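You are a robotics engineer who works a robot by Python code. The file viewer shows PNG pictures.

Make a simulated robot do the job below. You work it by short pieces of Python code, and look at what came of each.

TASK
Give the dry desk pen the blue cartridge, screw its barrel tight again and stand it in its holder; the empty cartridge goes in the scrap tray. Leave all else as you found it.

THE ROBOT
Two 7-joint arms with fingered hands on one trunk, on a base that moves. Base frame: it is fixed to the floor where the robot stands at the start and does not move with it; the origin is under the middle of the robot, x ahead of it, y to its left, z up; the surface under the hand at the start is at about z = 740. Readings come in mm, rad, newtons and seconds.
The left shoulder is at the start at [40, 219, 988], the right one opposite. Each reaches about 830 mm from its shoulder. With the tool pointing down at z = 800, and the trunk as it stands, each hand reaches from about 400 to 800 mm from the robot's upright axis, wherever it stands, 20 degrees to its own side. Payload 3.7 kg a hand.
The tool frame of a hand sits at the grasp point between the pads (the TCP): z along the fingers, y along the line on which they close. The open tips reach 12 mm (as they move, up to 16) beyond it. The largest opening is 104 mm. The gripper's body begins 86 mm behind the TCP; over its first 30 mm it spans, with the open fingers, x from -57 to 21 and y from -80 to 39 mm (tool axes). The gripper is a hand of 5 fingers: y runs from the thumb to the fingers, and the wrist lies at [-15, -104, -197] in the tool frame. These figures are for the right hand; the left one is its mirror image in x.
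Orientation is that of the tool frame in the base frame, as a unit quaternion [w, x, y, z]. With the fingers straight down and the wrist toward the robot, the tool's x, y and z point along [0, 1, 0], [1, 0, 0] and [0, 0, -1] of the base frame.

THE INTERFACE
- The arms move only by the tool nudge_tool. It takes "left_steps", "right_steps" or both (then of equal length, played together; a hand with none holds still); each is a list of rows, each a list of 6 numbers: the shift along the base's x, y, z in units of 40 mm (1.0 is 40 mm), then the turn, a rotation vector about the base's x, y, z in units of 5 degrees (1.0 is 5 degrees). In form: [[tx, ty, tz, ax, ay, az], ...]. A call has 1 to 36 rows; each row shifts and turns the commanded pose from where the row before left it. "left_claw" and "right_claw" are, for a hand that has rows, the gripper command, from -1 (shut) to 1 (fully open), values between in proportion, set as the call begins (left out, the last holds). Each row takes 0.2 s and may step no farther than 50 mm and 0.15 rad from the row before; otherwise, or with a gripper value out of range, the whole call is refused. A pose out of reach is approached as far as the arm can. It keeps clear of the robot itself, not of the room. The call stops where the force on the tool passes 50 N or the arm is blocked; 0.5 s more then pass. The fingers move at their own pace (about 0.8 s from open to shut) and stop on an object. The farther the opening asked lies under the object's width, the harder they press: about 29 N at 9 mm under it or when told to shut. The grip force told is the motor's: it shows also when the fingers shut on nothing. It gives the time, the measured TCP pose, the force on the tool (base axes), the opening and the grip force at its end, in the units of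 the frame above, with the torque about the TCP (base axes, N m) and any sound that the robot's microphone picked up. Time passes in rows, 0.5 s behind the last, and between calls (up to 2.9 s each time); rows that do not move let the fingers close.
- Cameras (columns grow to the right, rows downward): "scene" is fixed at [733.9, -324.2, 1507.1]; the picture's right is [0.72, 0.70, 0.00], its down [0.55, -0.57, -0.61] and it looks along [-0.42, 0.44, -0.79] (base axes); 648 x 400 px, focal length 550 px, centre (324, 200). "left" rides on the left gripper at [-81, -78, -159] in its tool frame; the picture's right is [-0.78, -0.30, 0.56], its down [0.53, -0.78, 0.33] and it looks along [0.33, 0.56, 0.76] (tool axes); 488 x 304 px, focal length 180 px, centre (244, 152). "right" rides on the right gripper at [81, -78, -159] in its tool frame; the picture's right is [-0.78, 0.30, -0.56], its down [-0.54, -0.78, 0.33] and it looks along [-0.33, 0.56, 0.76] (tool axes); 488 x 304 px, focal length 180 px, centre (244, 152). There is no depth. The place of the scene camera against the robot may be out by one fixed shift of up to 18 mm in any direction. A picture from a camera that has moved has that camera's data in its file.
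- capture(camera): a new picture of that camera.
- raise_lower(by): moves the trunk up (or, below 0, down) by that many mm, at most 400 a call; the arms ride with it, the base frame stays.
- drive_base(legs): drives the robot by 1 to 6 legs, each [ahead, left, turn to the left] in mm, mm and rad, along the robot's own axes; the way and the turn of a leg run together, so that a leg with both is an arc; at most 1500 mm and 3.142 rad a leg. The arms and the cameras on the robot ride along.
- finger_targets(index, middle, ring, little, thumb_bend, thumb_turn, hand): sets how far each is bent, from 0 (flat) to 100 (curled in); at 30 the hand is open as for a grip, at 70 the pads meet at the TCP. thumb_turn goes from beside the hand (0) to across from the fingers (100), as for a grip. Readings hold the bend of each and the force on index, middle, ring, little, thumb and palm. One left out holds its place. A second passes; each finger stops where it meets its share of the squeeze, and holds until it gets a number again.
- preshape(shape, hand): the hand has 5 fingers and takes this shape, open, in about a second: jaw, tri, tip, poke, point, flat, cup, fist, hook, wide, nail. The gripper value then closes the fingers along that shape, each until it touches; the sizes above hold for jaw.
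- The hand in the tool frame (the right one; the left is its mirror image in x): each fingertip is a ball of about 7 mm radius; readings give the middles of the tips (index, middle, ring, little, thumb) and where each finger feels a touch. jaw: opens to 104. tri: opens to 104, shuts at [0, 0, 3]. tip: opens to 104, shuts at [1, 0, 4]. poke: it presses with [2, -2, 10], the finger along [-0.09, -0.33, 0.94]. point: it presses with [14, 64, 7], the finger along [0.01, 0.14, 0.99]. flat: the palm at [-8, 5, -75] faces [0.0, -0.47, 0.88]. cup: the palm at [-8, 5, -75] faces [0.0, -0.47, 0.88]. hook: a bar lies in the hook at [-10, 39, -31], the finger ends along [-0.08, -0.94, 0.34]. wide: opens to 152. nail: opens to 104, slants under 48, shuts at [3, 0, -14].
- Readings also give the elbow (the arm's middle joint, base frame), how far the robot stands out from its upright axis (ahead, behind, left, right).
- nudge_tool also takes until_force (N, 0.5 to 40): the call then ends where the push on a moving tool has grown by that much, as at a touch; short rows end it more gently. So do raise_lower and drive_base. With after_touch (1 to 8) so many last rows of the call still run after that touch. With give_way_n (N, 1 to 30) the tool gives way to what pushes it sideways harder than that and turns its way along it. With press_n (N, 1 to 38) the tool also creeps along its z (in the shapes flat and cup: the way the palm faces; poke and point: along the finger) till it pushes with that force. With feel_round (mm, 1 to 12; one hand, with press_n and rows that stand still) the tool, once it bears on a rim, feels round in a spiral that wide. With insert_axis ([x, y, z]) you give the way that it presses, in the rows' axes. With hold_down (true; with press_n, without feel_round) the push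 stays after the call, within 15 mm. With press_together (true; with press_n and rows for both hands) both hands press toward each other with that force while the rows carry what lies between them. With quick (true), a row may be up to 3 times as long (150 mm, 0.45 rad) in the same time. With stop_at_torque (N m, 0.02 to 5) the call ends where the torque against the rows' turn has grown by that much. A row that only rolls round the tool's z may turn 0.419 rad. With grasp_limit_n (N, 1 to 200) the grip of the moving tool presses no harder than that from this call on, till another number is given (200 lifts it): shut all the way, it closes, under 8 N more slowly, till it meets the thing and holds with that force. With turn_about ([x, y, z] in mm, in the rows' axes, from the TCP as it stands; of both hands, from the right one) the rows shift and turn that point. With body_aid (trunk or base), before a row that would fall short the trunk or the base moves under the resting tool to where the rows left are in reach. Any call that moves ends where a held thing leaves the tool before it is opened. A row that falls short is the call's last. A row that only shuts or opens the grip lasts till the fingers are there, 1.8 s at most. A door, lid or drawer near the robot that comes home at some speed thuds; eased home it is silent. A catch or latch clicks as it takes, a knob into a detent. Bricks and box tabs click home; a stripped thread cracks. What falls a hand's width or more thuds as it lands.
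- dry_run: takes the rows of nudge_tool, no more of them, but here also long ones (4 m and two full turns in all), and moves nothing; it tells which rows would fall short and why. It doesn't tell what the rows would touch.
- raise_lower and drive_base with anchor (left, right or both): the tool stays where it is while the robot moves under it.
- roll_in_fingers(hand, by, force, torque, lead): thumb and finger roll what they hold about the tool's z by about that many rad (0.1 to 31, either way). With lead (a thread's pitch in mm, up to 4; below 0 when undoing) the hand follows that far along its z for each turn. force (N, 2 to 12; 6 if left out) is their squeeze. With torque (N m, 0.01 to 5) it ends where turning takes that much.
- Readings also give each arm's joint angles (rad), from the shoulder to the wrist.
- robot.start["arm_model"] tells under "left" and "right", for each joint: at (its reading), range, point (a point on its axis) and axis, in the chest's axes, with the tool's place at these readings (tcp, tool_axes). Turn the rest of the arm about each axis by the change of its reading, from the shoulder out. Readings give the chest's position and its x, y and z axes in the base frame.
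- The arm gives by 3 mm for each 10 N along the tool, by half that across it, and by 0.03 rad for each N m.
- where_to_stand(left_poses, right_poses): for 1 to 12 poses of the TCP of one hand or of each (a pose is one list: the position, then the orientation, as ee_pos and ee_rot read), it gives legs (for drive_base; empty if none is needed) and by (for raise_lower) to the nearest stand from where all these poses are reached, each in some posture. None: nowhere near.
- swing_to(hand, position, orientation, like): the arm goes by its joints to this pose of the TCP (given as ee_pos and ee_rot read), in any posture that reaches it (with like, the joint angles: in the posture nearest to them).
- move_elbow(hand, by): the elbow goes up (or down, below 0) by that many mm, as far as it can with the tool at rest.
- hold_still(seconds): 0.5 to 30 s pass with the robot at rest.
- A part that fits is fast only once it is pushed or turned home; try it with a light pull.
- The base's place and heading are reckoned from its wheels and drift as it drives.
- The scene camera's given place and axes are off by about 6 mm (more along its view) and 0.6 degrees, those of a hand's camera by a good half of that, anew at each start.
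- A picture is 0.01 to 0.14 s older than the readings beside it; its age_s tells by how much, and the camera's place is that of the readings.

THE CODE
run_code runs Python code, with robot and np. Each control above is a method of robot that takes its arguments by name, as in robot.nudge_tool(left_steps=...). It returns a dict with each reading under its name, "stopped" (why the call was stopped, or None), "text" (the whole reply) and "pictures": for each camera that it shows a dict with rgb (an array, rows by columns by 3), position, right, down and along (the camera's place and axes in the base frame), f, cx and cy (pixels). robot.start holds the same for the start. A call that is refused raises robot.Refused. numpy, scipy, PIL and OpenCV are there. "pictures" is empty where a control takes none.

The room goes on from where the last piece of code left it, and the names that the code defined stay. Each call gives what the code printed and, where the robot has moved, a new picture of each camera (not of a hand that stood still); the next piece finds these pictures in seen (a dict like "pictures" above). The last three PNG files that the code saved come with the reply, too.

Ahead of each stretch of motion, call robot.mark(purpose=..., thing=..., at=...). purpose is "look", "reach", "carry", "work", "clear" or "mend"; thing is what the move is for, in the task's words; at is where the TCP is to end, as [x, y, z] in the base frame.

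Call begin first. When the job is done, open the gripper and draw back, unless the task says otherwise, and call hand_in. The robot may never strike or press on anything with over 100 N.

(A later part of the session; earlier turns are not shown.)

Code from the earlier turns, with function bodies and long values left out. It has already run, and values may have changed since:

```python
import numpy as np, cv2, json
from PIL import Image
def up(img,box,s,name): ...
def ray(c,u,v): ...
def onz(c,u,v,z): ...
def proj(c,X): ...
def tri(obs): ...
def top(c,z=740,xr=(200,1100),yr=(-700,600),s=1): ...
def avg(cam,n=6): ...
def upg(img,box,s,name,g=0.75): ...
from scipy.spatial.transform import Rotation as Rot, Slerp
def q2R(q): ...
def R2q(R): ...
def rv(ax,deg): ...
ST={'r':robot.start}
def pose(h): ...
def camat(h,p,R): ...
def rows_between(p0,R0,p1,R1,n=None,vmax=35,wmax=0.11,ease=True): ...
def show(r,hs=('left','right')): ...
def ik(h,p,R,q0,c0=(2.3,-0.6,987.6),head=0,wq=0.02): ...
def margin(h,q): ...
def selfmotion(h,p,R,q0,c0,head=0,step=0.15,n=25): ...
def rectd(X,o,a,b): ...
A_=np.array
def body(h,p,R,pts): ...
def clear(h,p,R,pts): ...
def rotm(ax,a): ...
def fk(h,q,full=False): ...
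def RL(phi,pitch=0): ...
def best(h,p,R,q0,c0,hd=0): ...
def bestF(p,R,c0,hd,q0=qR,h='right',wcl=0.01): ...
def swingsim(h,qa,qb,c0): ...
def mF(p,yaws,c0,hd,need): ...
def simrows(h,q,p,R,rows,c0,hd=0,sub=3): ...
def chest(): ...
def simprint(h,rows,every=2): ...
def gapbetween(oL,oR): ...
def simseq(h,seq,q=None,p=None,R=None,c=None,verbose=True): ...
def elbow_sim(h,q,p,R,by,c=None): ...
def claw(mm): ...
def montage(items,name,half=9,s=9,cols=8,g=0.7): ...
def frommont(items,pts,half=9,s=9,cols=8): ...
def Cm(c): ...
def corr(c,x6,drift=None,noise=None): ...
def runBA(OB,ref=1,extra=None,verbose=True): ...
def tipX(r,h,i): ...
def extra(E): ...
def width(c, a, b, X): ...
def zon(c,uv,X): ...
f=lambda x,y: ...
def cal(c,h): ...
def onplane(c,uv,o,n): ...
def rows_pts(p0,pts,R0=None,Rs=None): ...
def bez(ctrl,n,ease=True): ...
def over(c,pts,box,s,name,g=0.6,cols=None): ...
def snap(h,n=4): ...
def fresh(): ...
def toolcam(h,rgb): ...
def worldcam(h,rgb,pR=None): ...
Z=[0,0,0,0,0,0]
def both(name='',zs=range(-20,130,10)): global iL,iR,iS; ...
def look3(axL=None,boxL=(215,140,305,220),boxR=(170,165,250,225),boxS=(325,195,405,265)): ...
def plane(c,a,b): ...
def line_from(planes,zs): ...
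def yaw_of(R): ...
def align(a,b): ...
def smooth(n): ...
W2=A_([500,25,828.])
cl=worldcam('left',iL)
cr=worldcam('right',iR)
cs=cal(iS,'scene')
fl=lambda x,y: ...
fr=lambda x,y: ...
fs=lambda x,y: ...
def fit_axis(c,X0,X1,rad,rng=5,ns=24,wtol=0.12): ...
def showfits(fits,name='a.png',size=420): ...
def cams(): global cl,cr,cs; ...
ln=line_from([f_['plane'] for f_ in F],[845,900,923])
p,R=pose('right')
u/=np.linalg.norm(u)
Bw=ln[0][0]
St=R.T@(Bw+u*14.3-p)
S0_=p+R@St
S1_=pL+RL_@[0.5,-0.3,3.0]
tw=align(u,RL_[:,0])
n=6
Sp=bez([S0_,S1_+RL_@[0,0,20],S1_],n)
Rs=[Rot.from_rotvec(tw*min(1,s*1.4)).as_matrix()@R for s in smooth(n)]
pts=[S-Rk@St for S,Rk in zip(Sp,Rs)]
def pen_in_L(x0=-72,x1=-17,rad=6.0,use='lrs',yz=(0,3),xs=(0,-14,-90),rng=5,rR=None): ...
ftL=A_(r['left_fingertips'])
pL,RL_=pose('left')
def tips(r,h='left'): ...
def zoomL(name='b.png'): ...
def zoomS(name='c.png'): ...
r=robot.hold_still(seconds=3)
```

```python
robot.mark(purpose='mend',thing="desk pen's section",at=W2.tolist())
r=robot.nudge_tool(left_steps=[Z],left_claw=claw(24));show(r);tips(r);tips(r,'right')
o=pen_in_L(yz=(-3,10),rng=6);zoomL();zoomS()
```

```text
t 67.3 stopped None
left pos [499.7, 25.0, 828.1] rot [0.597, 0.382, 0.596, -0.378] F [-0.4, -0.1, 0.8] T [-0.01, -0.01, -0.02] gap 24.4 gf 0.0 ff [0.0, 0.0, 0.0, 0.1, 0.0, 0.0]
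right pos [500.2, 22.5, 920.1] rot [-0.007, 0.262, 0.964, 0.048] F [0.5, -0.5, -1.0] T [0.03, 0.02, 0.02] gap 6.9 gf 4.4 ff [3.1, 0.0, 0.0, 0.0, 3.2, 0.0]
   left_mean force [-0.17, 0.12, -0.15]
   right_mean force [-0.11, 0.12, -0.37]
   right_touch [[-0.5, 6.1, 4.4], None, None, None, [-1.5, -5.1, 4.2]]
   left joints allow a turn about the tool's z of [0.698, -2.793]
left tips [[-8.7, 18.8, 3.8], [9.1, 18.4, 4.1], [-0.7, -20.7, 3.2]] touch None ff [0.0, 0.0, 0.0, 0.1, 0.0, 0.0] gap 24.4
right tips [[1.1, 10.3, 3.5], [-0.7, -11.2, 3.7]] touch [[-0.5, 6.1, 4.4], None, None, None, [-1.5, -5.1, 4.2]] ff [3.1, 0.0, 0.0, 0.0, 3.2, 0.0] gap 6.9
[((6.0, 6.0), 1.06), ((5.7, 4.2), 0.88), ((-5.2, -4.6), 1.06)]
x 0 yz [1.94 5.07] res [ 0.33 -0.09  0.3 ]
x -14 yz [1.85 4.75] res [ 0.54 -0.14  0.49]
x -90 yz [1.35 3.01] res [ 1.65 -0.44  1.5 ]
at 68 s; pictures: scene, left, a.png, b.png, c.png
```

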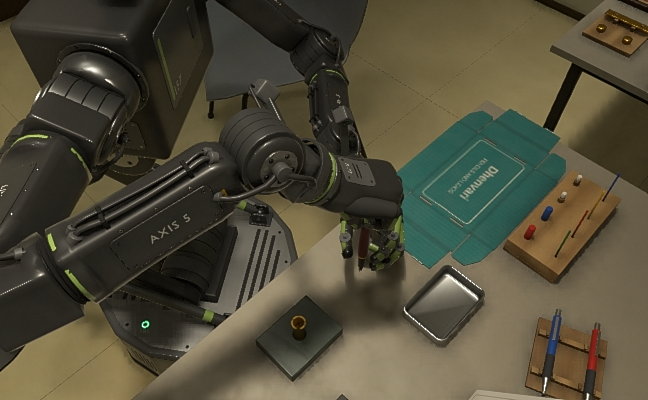

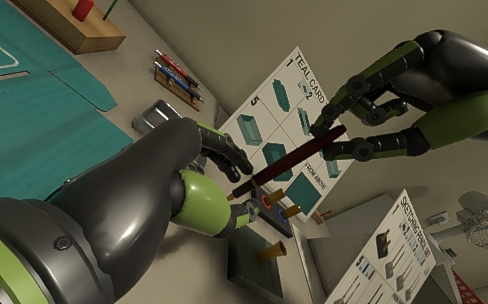

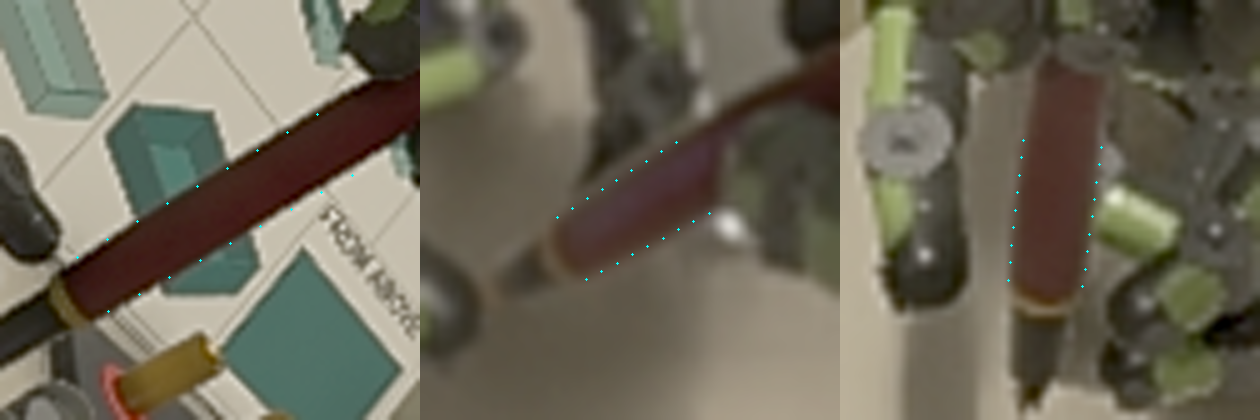

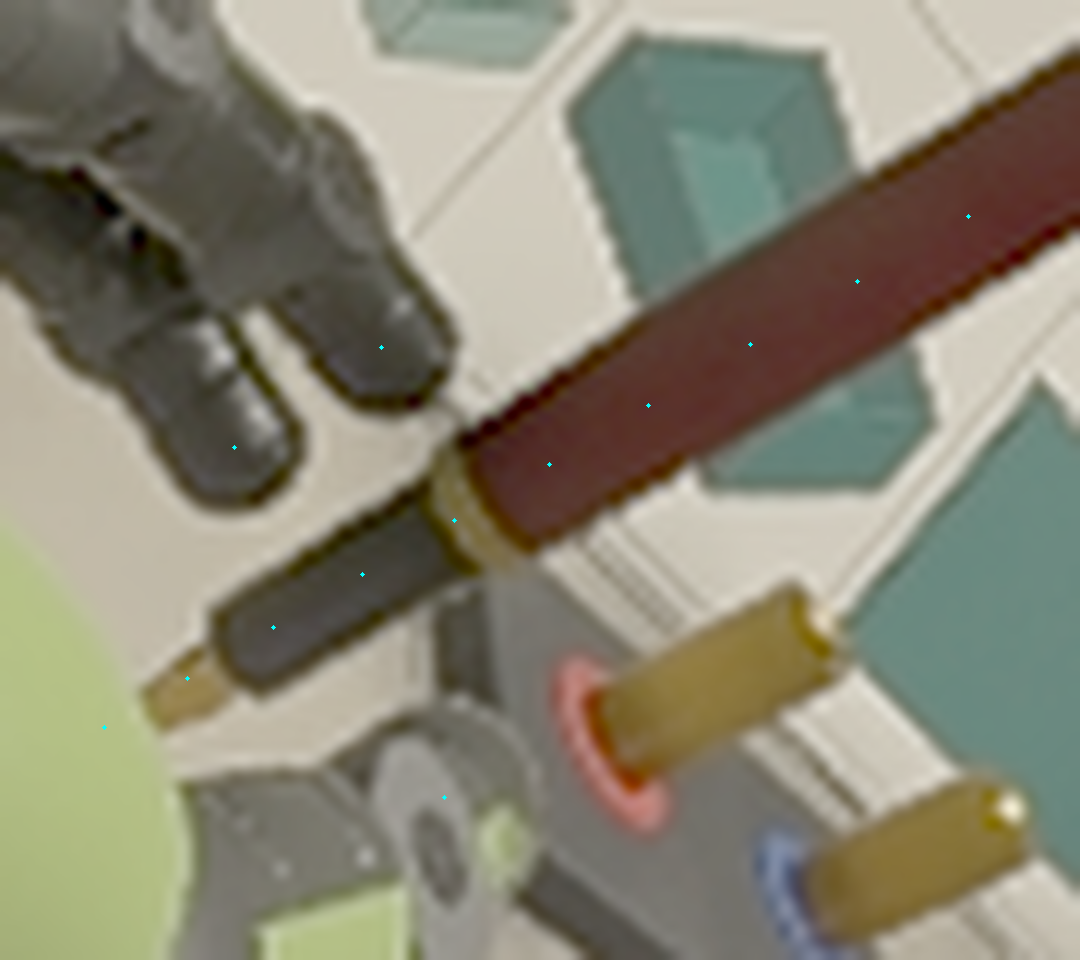

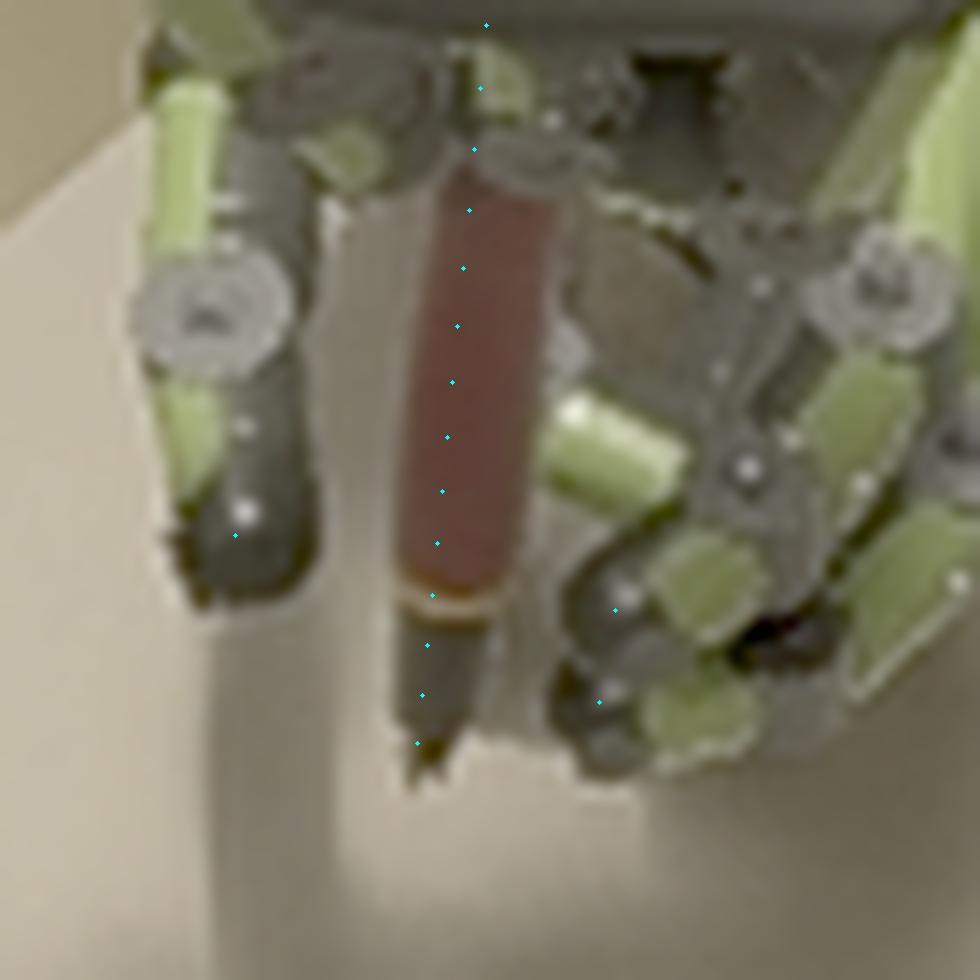

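```python
pL,RL_=pose('left');d=RL_@[-2,-1.6,-4.8]
r=robot.nudge_tool(right_steps=[list(d/80)+[0,0,0]]*2);show(r,['right'])
o=pen_in_L(yz=(-0.5,0))
r=robot.nudge_tool(left_steps=[Z,Z],left_claw=-1,grasp_limit_n=12);ST['r']=r;tips(r);tips(r,'right')
o=pen_in_L(yz=(-0.5,0))
r=robot.hold_still(seconds=2);show(r);tips(r);tips(r,'right')
o=pen_in_L(yz=(-0.5,0));zoomL();zoomS()
```

```text
t 68.4 stopped None
right pos [497.4, 24.6, 922.9] rot [-0.007, 0.263, 0.963, 0.049] F [-0.5, -0.3, 0.0] T [-0.01, 0.03, 0.01] gap 6.9 gf 4.0 ff [3.2, 0.1, 0.0, 0.1, 3.2, 0.0]
   right_touch [[-1.0, 5.3, 3.5], None, None, None, [-2.2, -5.2, 4.3]]
   right joints allow a turn about the tool's z of [2.618, -3.316]
[((-0.3, -1.2), 1.06), ((-0.6, -0.7), 0.94), ((-0.5, -0.5), 1)]
x 0 yz [-0.41  1.32] res [ 0.97 -0.24  0.87]
x -14 yz [-0.33  1.21] res [ 0.85 -0.21  0.76]
x -90 yz [0.09 0.65] res [ 0.2  -0.05  0.18]
left tips [[-8.5, 4.7, 3.7], [8.6, 3.1, 4.5], [-0.1, -7.7, 2.1]] touch None ff [0.2, 0.0, 0.0, 0.0, 0.0, 0.0] gap 0.0
right tips [[1.1, 10.3, 3.5], [-0.2, -10.8, 2.8]] touch [[-0.1, 5.9, 5.0], None, None, None, [-1.0, -5.3, 2.8]] ff [3.5, 0.0, 0.0, 0.0, 3.3, 0.0] gap 7.6
[((1.7, 5.0), 1.12), ((-4.9, -1.7), 1.06), ((-1.7, -2.8), 1.12)]
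x 0 yz [5.91 2.35] res [-1.28  0.3  -1.11]
x -14 yz [5.62 3.54] res [-1.2   0.28 -1.04]
x -90 yz [4.05 9.96] res [-0.75  0.17 -0.65]
t 72.3 stopped None
left pos [499.8, 25.1, 827.9] rot [0.597, 0.381, 0.596, -0.378] F [1.0, 0.3, 0.5] T [-0.04, 0.02, 0.0] gap 0.0 gf 9.2 ff [2.2, 0.1, 0.0, 0.1, 0.0, 0.0]
right pos [497.4, 24.7, 923.2] rot [-0.007, 0.263, 0.964, 0.049] F [0.2, -0.5, 0.4] T [0.01, -0.01, -0.02] gap 7.6 gf 4.6 ff [3.4, 0.1, 0.1, 0.0, 3.6, 0.0]
   left_mean force [0.06, 0.16, 0.0]
   left_touch [[-11.3, 5.8, -10.5], None, None, None, None]
   right_mean force [0.05, 0.09, 0.0]
   right_touch [[-0.3, 6.4, 4.4], None, None, None, [-1.2, -4.7, 2.7]]
left tips [[-9.2, 3.2, 3.6], [9.2, 3.1, 2.8], [-0.2, -3.5, 2.6]] touch [[-11.3, 5.8, -10.5], None, None, None, None] ff [2.2, 0.1, 0.0, 0.1, 0.0, 0.0] gap 0.0
right tips [[1.1, 10.3, 3.5], [-0.2, -10.8, 2.8]] touch [[-0.3, 6.4, 4.4], None, None, None, [-1.2, -4.7, 2.7]] ff [3.4, 0.1, 0.1, 0.0, 3.6, 0.0] gap 7.6
[((2.0, 5.0), 1.12), ((5.0, 5.0), 1.12), ((-3.1, -1.4), 1)]
x 0 yz [ 0.77 -7.69] res [-1.31  0.44 -1.15]
x -14 yz [ 0.91 -7.17] res [-0.62  0.21 -0.55]
x -90 yz [ 1.67 -4.33] res [ 3.13 -1.06  2.75]
at 72 s; pictures: scene, right, left, a.png, b.png, c.png
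```

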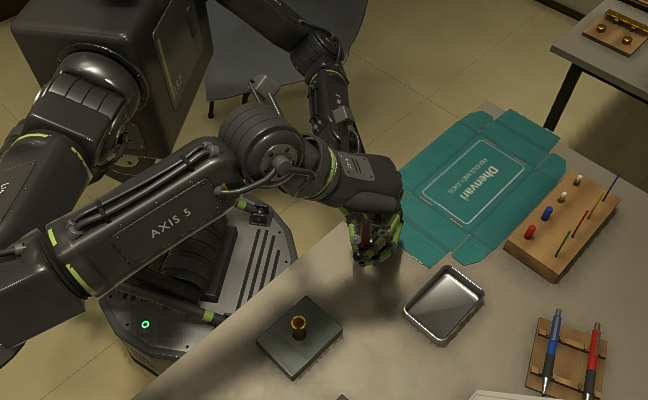

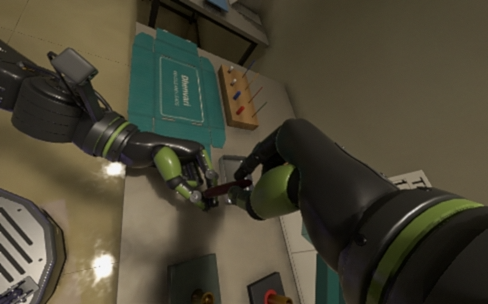

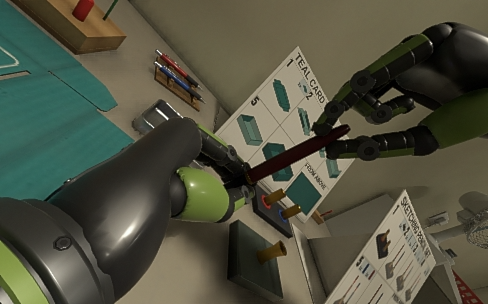

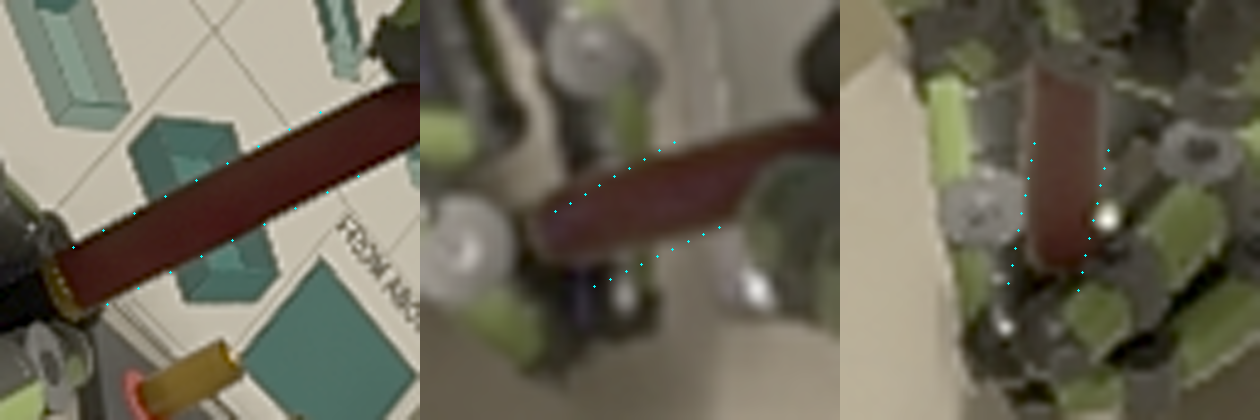

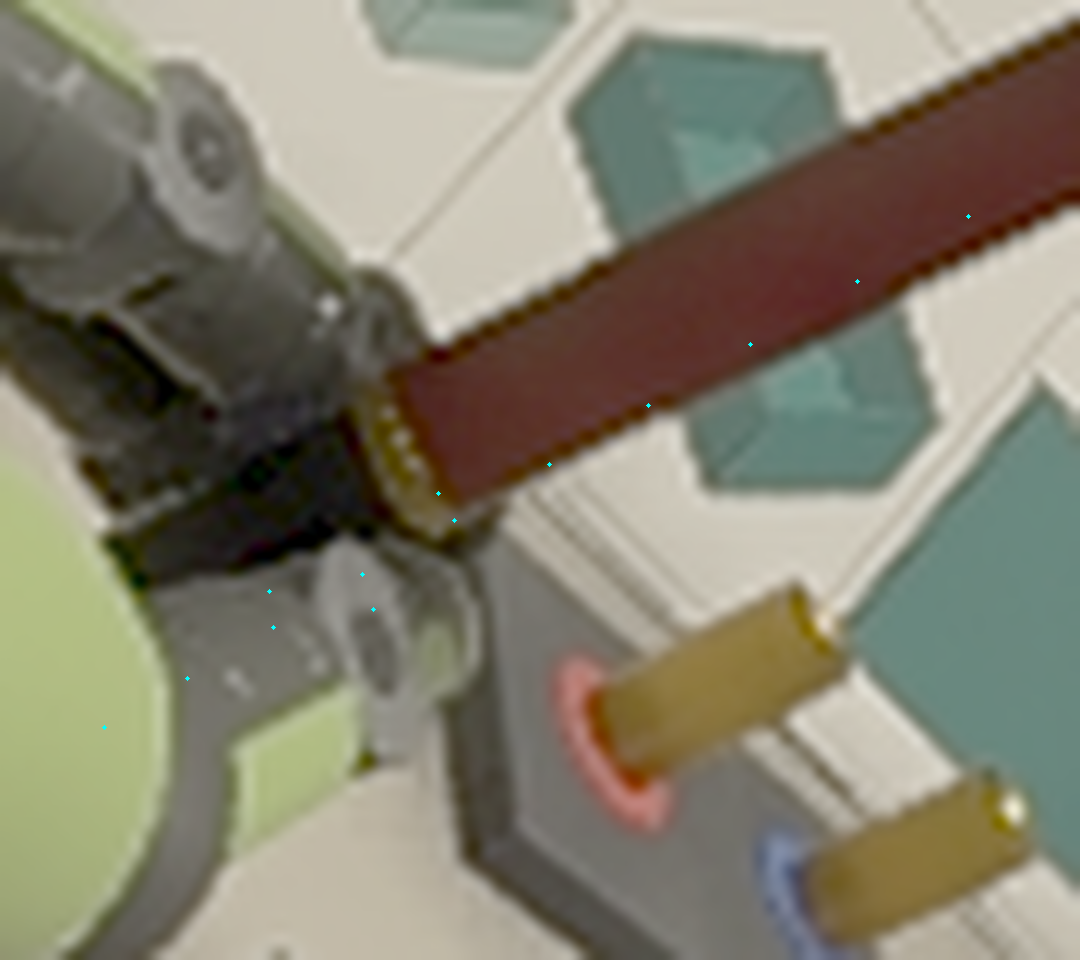

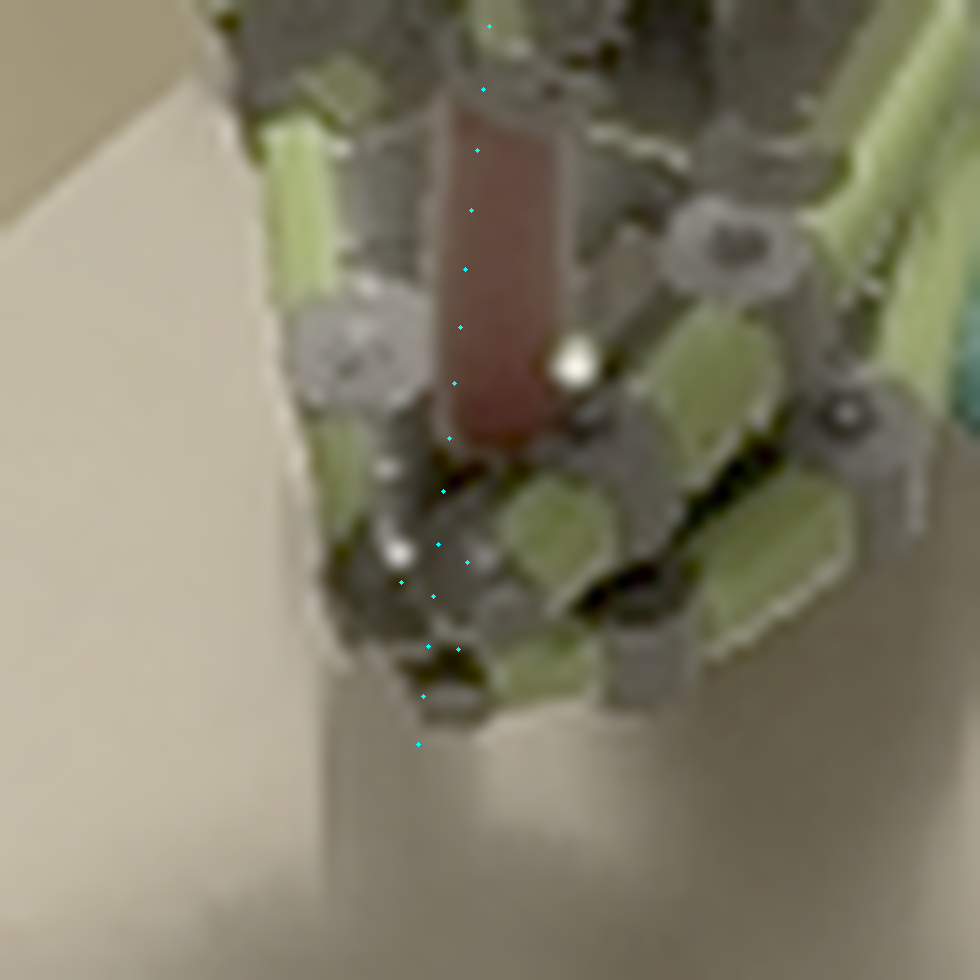

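```python
pL,RL_=pose('left');d=RL_@[0,0,-34]
robot.mark(purpose='mend',thing="desk pen's section",at=(pL+d).tolist())
r=robot.nudge_tool(left_steps=[Z,Z]+[list(d*k_/40)+[0,0,0] for k_ in (.2,.4,.3,.1)],left_claw=claw(30));ST['r']=r;print(r['stopped'])
r=robot.preshape(shape='nail',hand='left');ST['r']=r;print(r['left_fingertips'])
r=robot.nudge_tool(left_steps=[Z],left_claw=claw(16));show(r);print(r['left_fingertips'],r['left_bend']);tips(r,'right')
cams();pL,RL_=pose('left');ftL=A_(r['left_fingertips'])
over(toolcam('left',iL),[ftL[0],ftL[4]],(195,130,285,220),12,'a.png',0.45)
uv=proj(cr,pL+RL_@[0,0,-10]).astype(int);over(cr,[pL+RL_@a for a in [ftL[0],ftL[4]]],(uv[0]-30,uv[1]-30,uv[0]+30,uv[1]+30),18,'b.png',0.55)
uv=proj(cs,pL+RL_@[0,0,-10]).astype(int);over(cs,[pL+RL_@a for a in [ftL[0],ftL[4]]],(uv[0]-30,uv[1]-30,uv[0]+30,uv[1]+30),18,'c.png',0.55)
```

```text
None
[[-1.0, 57.9, 1.6], [8.4, -3.9, -43.4], [25.2, -7.1, -55.7], [36.6, -7.2, -61.8], [0.5, -58.9, 2.0]]
t 78.1 stopped None
left pos [485.6, 55.7, 828.9] rot [0.597, 0.382, 0.596, -0.378] F [0.0, 0.6, 0.4] T [-0.01, 0.0, 0.0] gap 15.9 gf 0.0 ff [0.1, 0.1, 0.0, 0.1, 0.1, 0.0]
right pos [497.5, 24.7, 923.0] rot [-0.008, 0.263, 0.964, 0.048] F [0.6, -0.1, -0.1] T [-0.01, 0.02, -0.01] gap 6.8 gf 4.7 ff [3.3, 0.0, 0.1, 0.1, 3.5, 0.1]
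   left_mean force [0.01, -0.07, 0.04]
   right_mean force [-0.06, -0.03, -0.07]
   right_touch [[-0.6, 5.2, 3.9], None, None, None, [-1.9, -4.9, 4.3]]
   left joints allow a turn about the tool's z of [1.047, -3.142]
[[-3.9, 15.2, -14.1], [8.6, -3.1, -47.0], [25.0, -7.2, -54.9], [37.0, -8.3, -61.4], [-2.7, -16.4, -14.7]] [73.0, 93.0, 95.0, 96.0, 50.0, 100.0]
right tips [[1.1, 10.3, 3.5], [-0.8, -10.5, 2.9]] touch [[-0.6, 5.2, 3.9], None, None, None, [-1.9, -4.9, 4.3]] ff [3.3, 0.0, 0.1, 0.1, 3.5, 0.1] gap 6.8
at 78 s; pictures: scene, left, a.png, b.png, c.png
```

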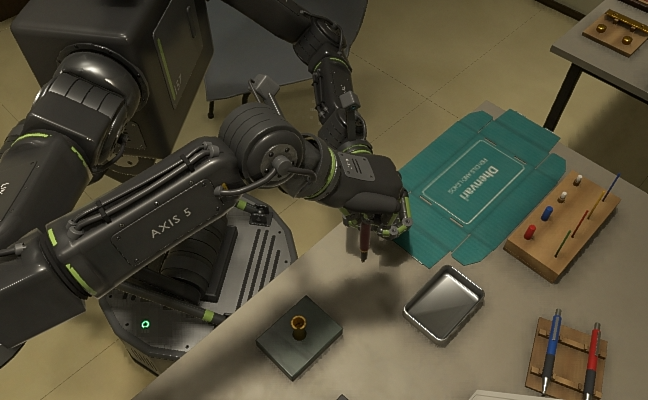

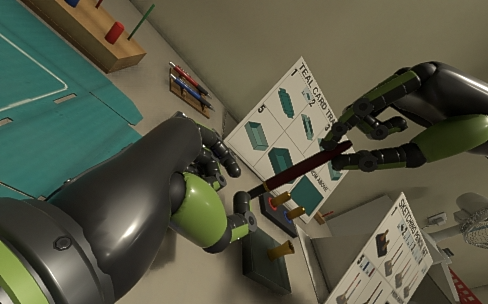

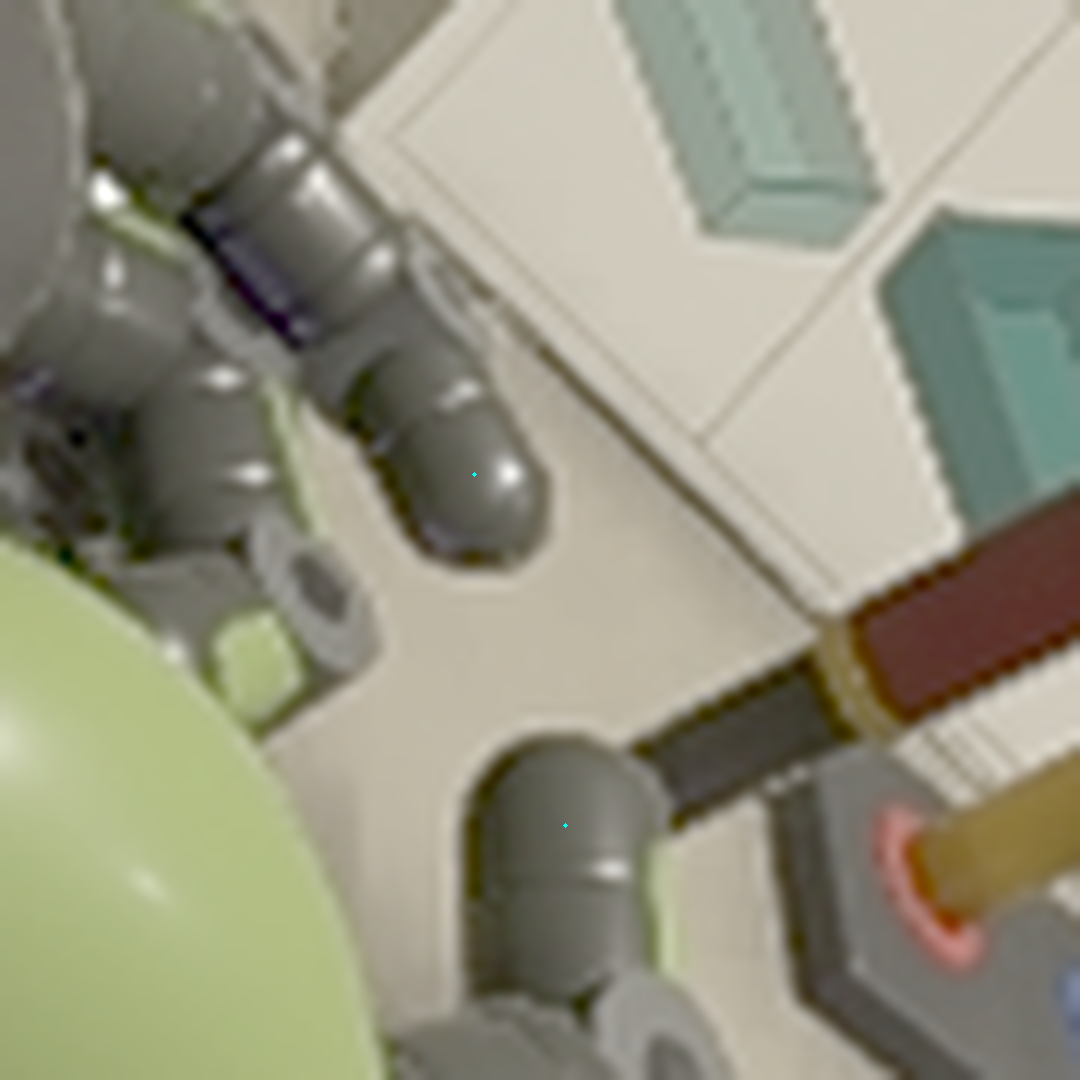

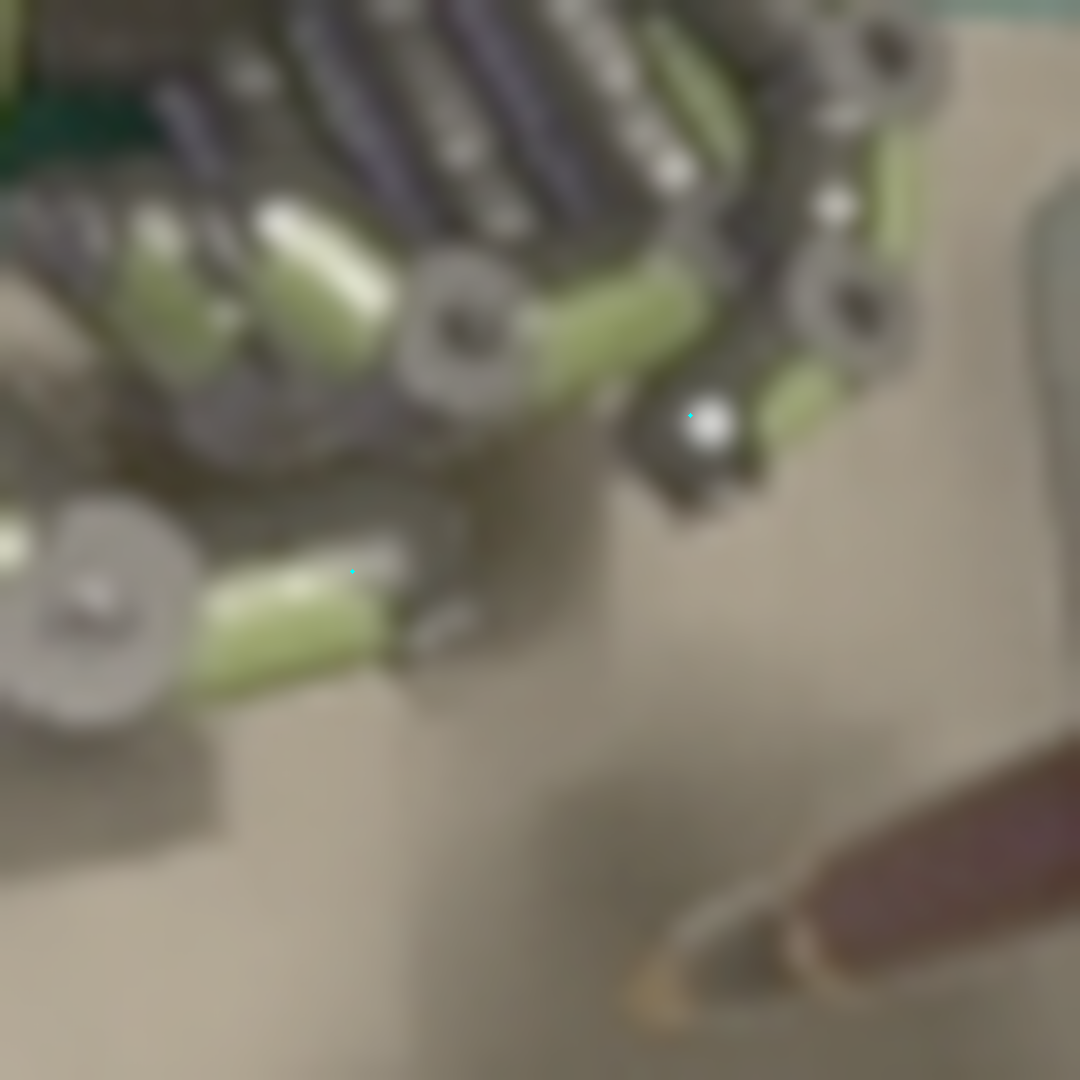

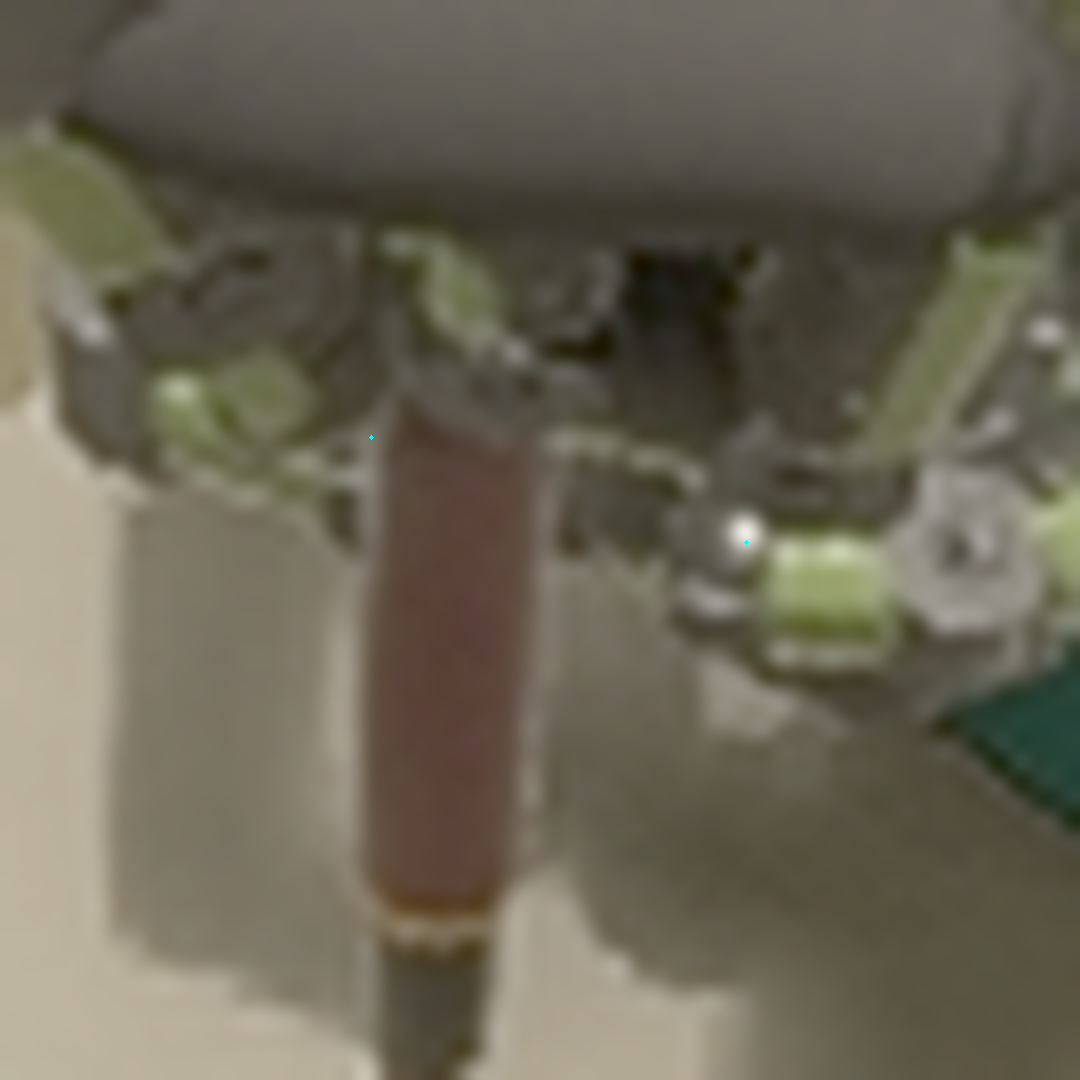

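```python
o=pen_in_L(yz=(0,35),rng=5,use='lr')
pL,RL_=pose('left');cur=o[0];print(cur)
d=RL_@[0,cur[1]+0.6,cur[2]+12.0]
robot.mark(purpose='reach',thing="desk pen's section",at=(pL+d).tolist())
r=robot.nudge_tool(left_steps=[list(d*k_/40)+[0,0,0] for k_ in (.15,.3,.28,.17,.1)],left_claw=claw(21));show(r);tips(r)
o=pen_in_L(yz=(-0.6,-12),rng=4)
def zoomN(z=-12):
    ftL=A_(ST['r']['left_fingertips']);pL,RL_=pose('left');pts=[A_([x,-0.6,z]) for x in range(-100,40,10)]+[ftL[0],ftL[4]]
    over(toolcam('left',iL),pts,(205,135,295,215),12,'b.png',0.45)
    uv=proj(cr,pL+RL_@[-10,0,z]).astype(int);a=(uv[0]-24,uv[1]-24,uv[0]+24,uv[1]+24);over(cr,[pL+RL_@x for x in pts],a,15,'t1.png',0.5)
    uv=proj(cs,pL+RL_@[-10,0,z]).astype(int);a=(uv[0]-24,uv[1]-24,uv[0]+24,uv[1]+24);over(cs,[pL+RL_@x for x in pts],a,15,'t2.png',0.5)
    Image.fromarray(np.hstack([np.array(Image.open('t1.png')),np.array(Image.open('t2.png'))])).save('c.png')
    import os;os.remove('t1.png');os.remove('t2.png')
zoomN()
```

```text
[((0.7, 2.2), 1.06), ((2.8, 4.1), 0.94)]
x 0 yz [ 0.55 28.4 ] res [ 0. -0.]
x -14 yz [ 0.38 29.15] res [-0. -0.]
x -90 yz [-0.56 33.22] res [-0. -0.]
[ 0.          0.54972935 28.40381588]
t 79.6 stopped None
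left pos [503.8, 18.8, 828.5] rot [0.597, 0.382, 0.596, -0.378] F [0.1, -0.7, 0.4] T [0.02, 0.0, 0.01] gap 21.3 gf 0.1 ff [0.1, 0.0, 0.0, 0.0, 0.0, 0.0]
right pos [497.4, 24.7, 923.0] rot [-0.008, 0.263, 0.964, 0.048] F [0.5, 0.5, -0.1] T [-0.02, -0.03, -0.04] gap 6.8 gf 4.5 ff [3.3, 0.0, 0.0, 0.0, 3.5, 0.0]
   right_touch [[-1.4, 6.6, 4.1], None, None, None, [-1.4, -5.7, 4.1]]
   left joints allow a turn about the tool's z of [0.698, -2.793]
left tips [[-2.1, 18.3, -13.6], [8.6, -3.1, -47.0], [-1.7, -18.1, -14.8]] touch None ff [0.1, 0.0, 0.0, 0.0, 0.0, 0.0] gap 21.3
[((-3.2, -0.8), 1.06), ((-1.2, 0.3), 1.12), ((-1.3, -1.2), 1.12)]
x 0 yz [ -0.05 -12.84] res [ 1.04 -0.29  0.91]
x -14 yz [ -0.04 -12.15] res [ 1.21 -0.34  1.06]
x -90 yz [-0.02 -8.37] res [ 2.17 -0.61  1.89]
at 80 s; pictures: scene, left, a.png, b.png, c.png
```

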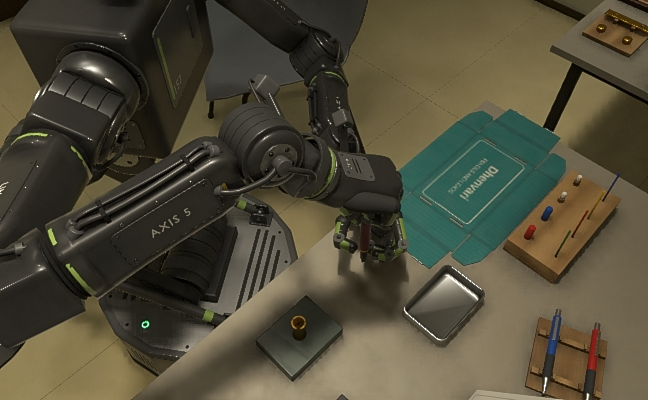

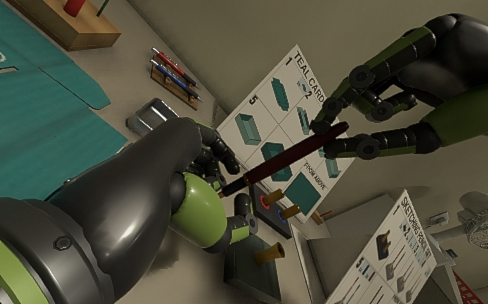

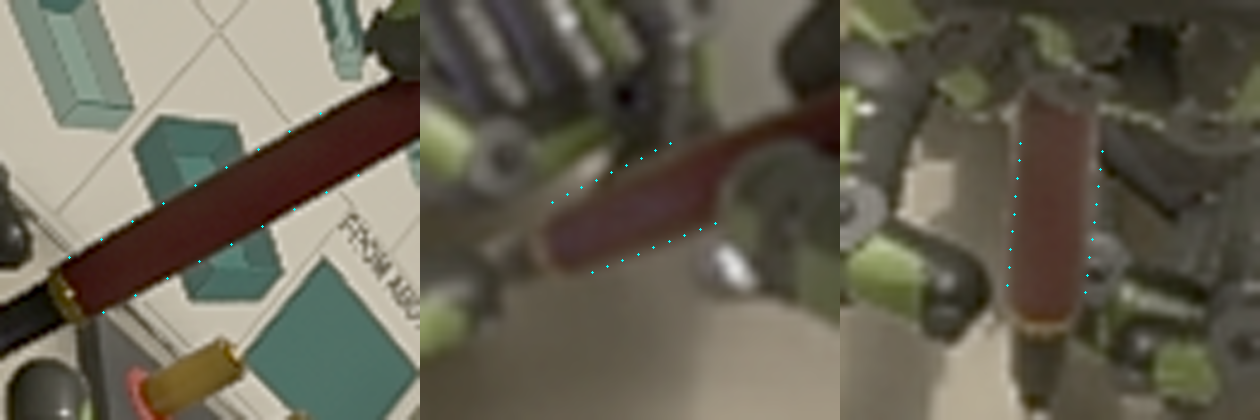

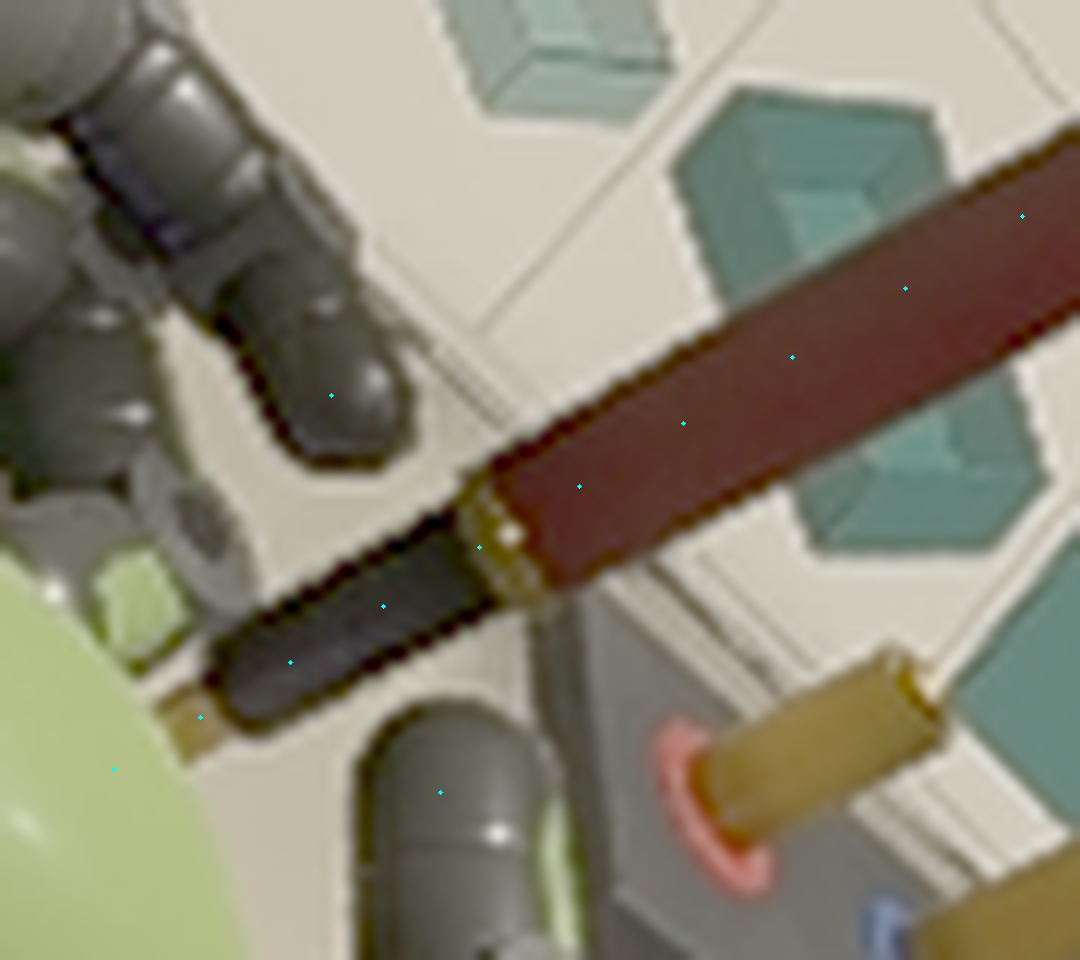

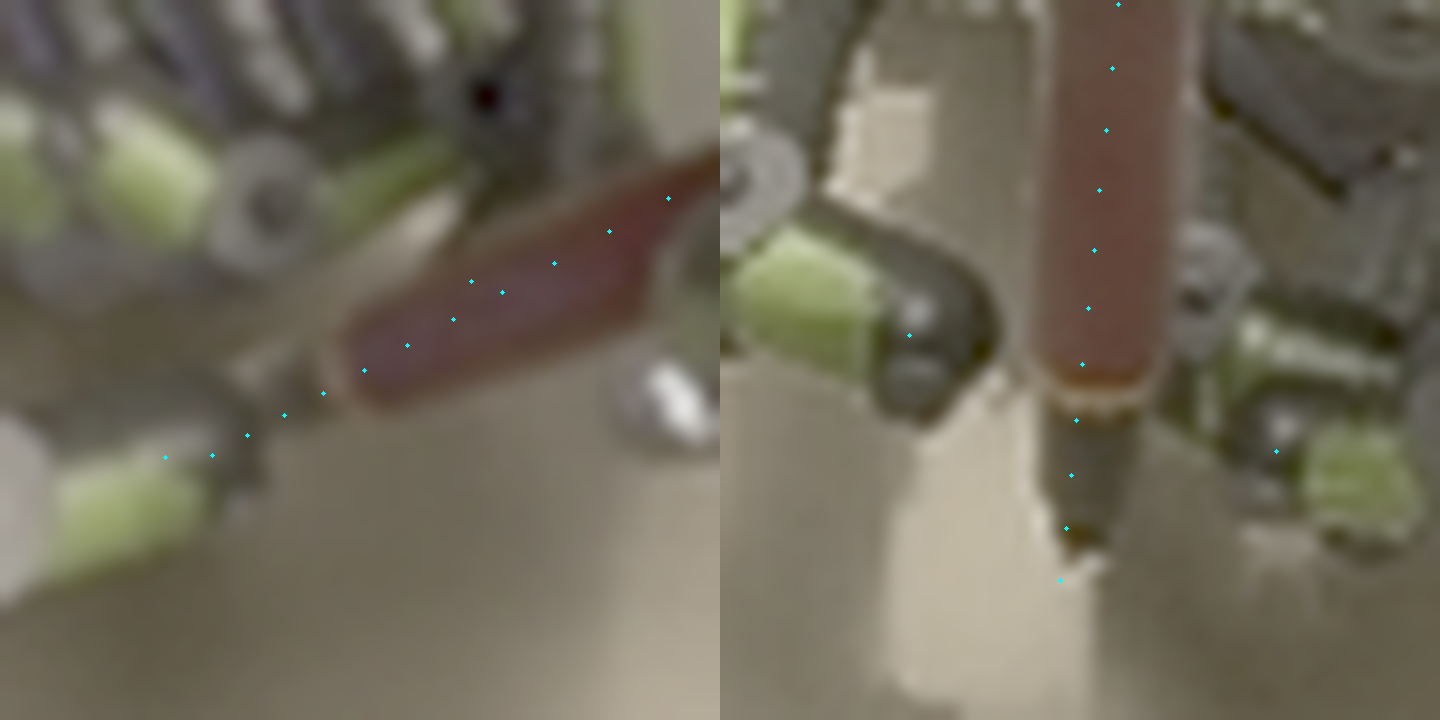

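```python
def move_about(h,Sw,dS,w,n,**kw):
    p,R=pose(h);St=R.T@(A_(Sw)-p);ss=smooth(n) if n>2 else np.arange(1,n+1)/n
    Rs=[Rot.from_rotvec(A_(w)*s).as_matrix()@R for s in ss];pts=[A_(Sw)+A_(dS)*s-Rk@St for s,Rk in zip(ss,Rs)]
    return rows_pts(p,pts,R,Rs)
pL,RL_=pose('left');u=RL_@(o[0]-o[2]);u/=np.linalg.norm(u)
rows=move_about('right',pL+RL_@o[0],RL_@[0,-0.5,1.5],align(u,RL_[:,0]),2)
r=robot.nudge_tool(right_steps=rows);ST['r']=r
r=robot.nudge_tool(left_steps=[Z,Z],left_claw=-1,grasp_limit_n=10);ST['r']=r;tips(r);tips(r,'right')
r=robot.hold_still(seconds=2.5);show(r);tips(r);tips(r,'right')
o=pen_in_L(yz=(-0.6,-12),rng=5);zoomN()
```

```text
left tips [[-3.9, 8.5, -14.4], [9.4, -2.7, -53.4], [-2.7, -12.3, -16.4]] touch [[-3.1, 2.9, -11.6], None, None, None, [-2.9, -8.1, -12.7]] ff [7.9, 0.0, 0.1, 0.1, 7.5, 0.0] gap 5.2
right tips [[1.1, 10.3, 3.5], [-0.8, -10.5, 2.9]] touch [[-0.7, 6.0, 3.2], None, None, None, [-2.1, -5.1, 3.9]] ff [3.4, 0.0, 0.1, 0.0, 3.6, 0.0] gap 6.8
t 84.4 stopped None
left pos [503.8, 18.8, 828.5] rot [0.597, 0.382, 0.596, -0.378] F [0.7, -0.1, 0.3] T [0.01, 0.01, 0.04] gap 5.0 gf 9.8 ff [8.5, 0.1, 0.0, 0.1, 8.0, 0.1]
right pos [494.6, 28.8, 922.9] rot [0.006, 0.262, 0.965, 0.03] F [0.2, 0.1, -0.3] T [0.03, -0.01, 0.06] gap 6.8 gf 4.7 ff [3.2, 0.0, 0.0, 0.0, 3.5, 0.1]
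   left_mean force [-0.02, 0.13, -0.1]
   left_touch [[-3.4, 2.7, -11.7], None, None, None, [-3.4, -7.2, -13.0]]
   right_mean force [0.22, -0.22, 0.03]
   right_touch [[-1.4, 6.7, 4.0], None, None, None, [-3.0, -5.1, 3.4]]
left tips [[-3.9, 8.5, -14.4], [8.0, -2.4, -59.3], [-2.7, -12.3, -16.4]] touch [[-3.4, 2.7, -11.7], None, None, None, [-3.4, -7.2, -13.0]] ff [8.5, 0.1, 0.0, 0.1, 8.0, 0.1] gap 5.0
right tips [[1.1, 10.3, 3.5], [-0.8, -10.5, 2.9]] touch [[-1.4, 6.7, 4.0], None, None, None, [-3.0, -5.1, 3.4]] ff [3.2, 0.0, 0.0, 0.0, 3.5, 0.1] gap 6.8
[((-2.7, -2.2), 1.06), ((1.0, 1.3), 1.06), ((-0.1, -1.0), 1)]
x 0 yz [ -1.16 -13.62] res [ 2.25 -0.54  1.98]
x -14 yz [ -1.36 -13.5 ] res [ 2.06 -0.5   1.81]
x -90 yz [ -2.48 -12.84] res [ 1.03 -0.25  0.9 ]
at 84 s; pictures: scene, right, left, a.png, b.png, c.png
```

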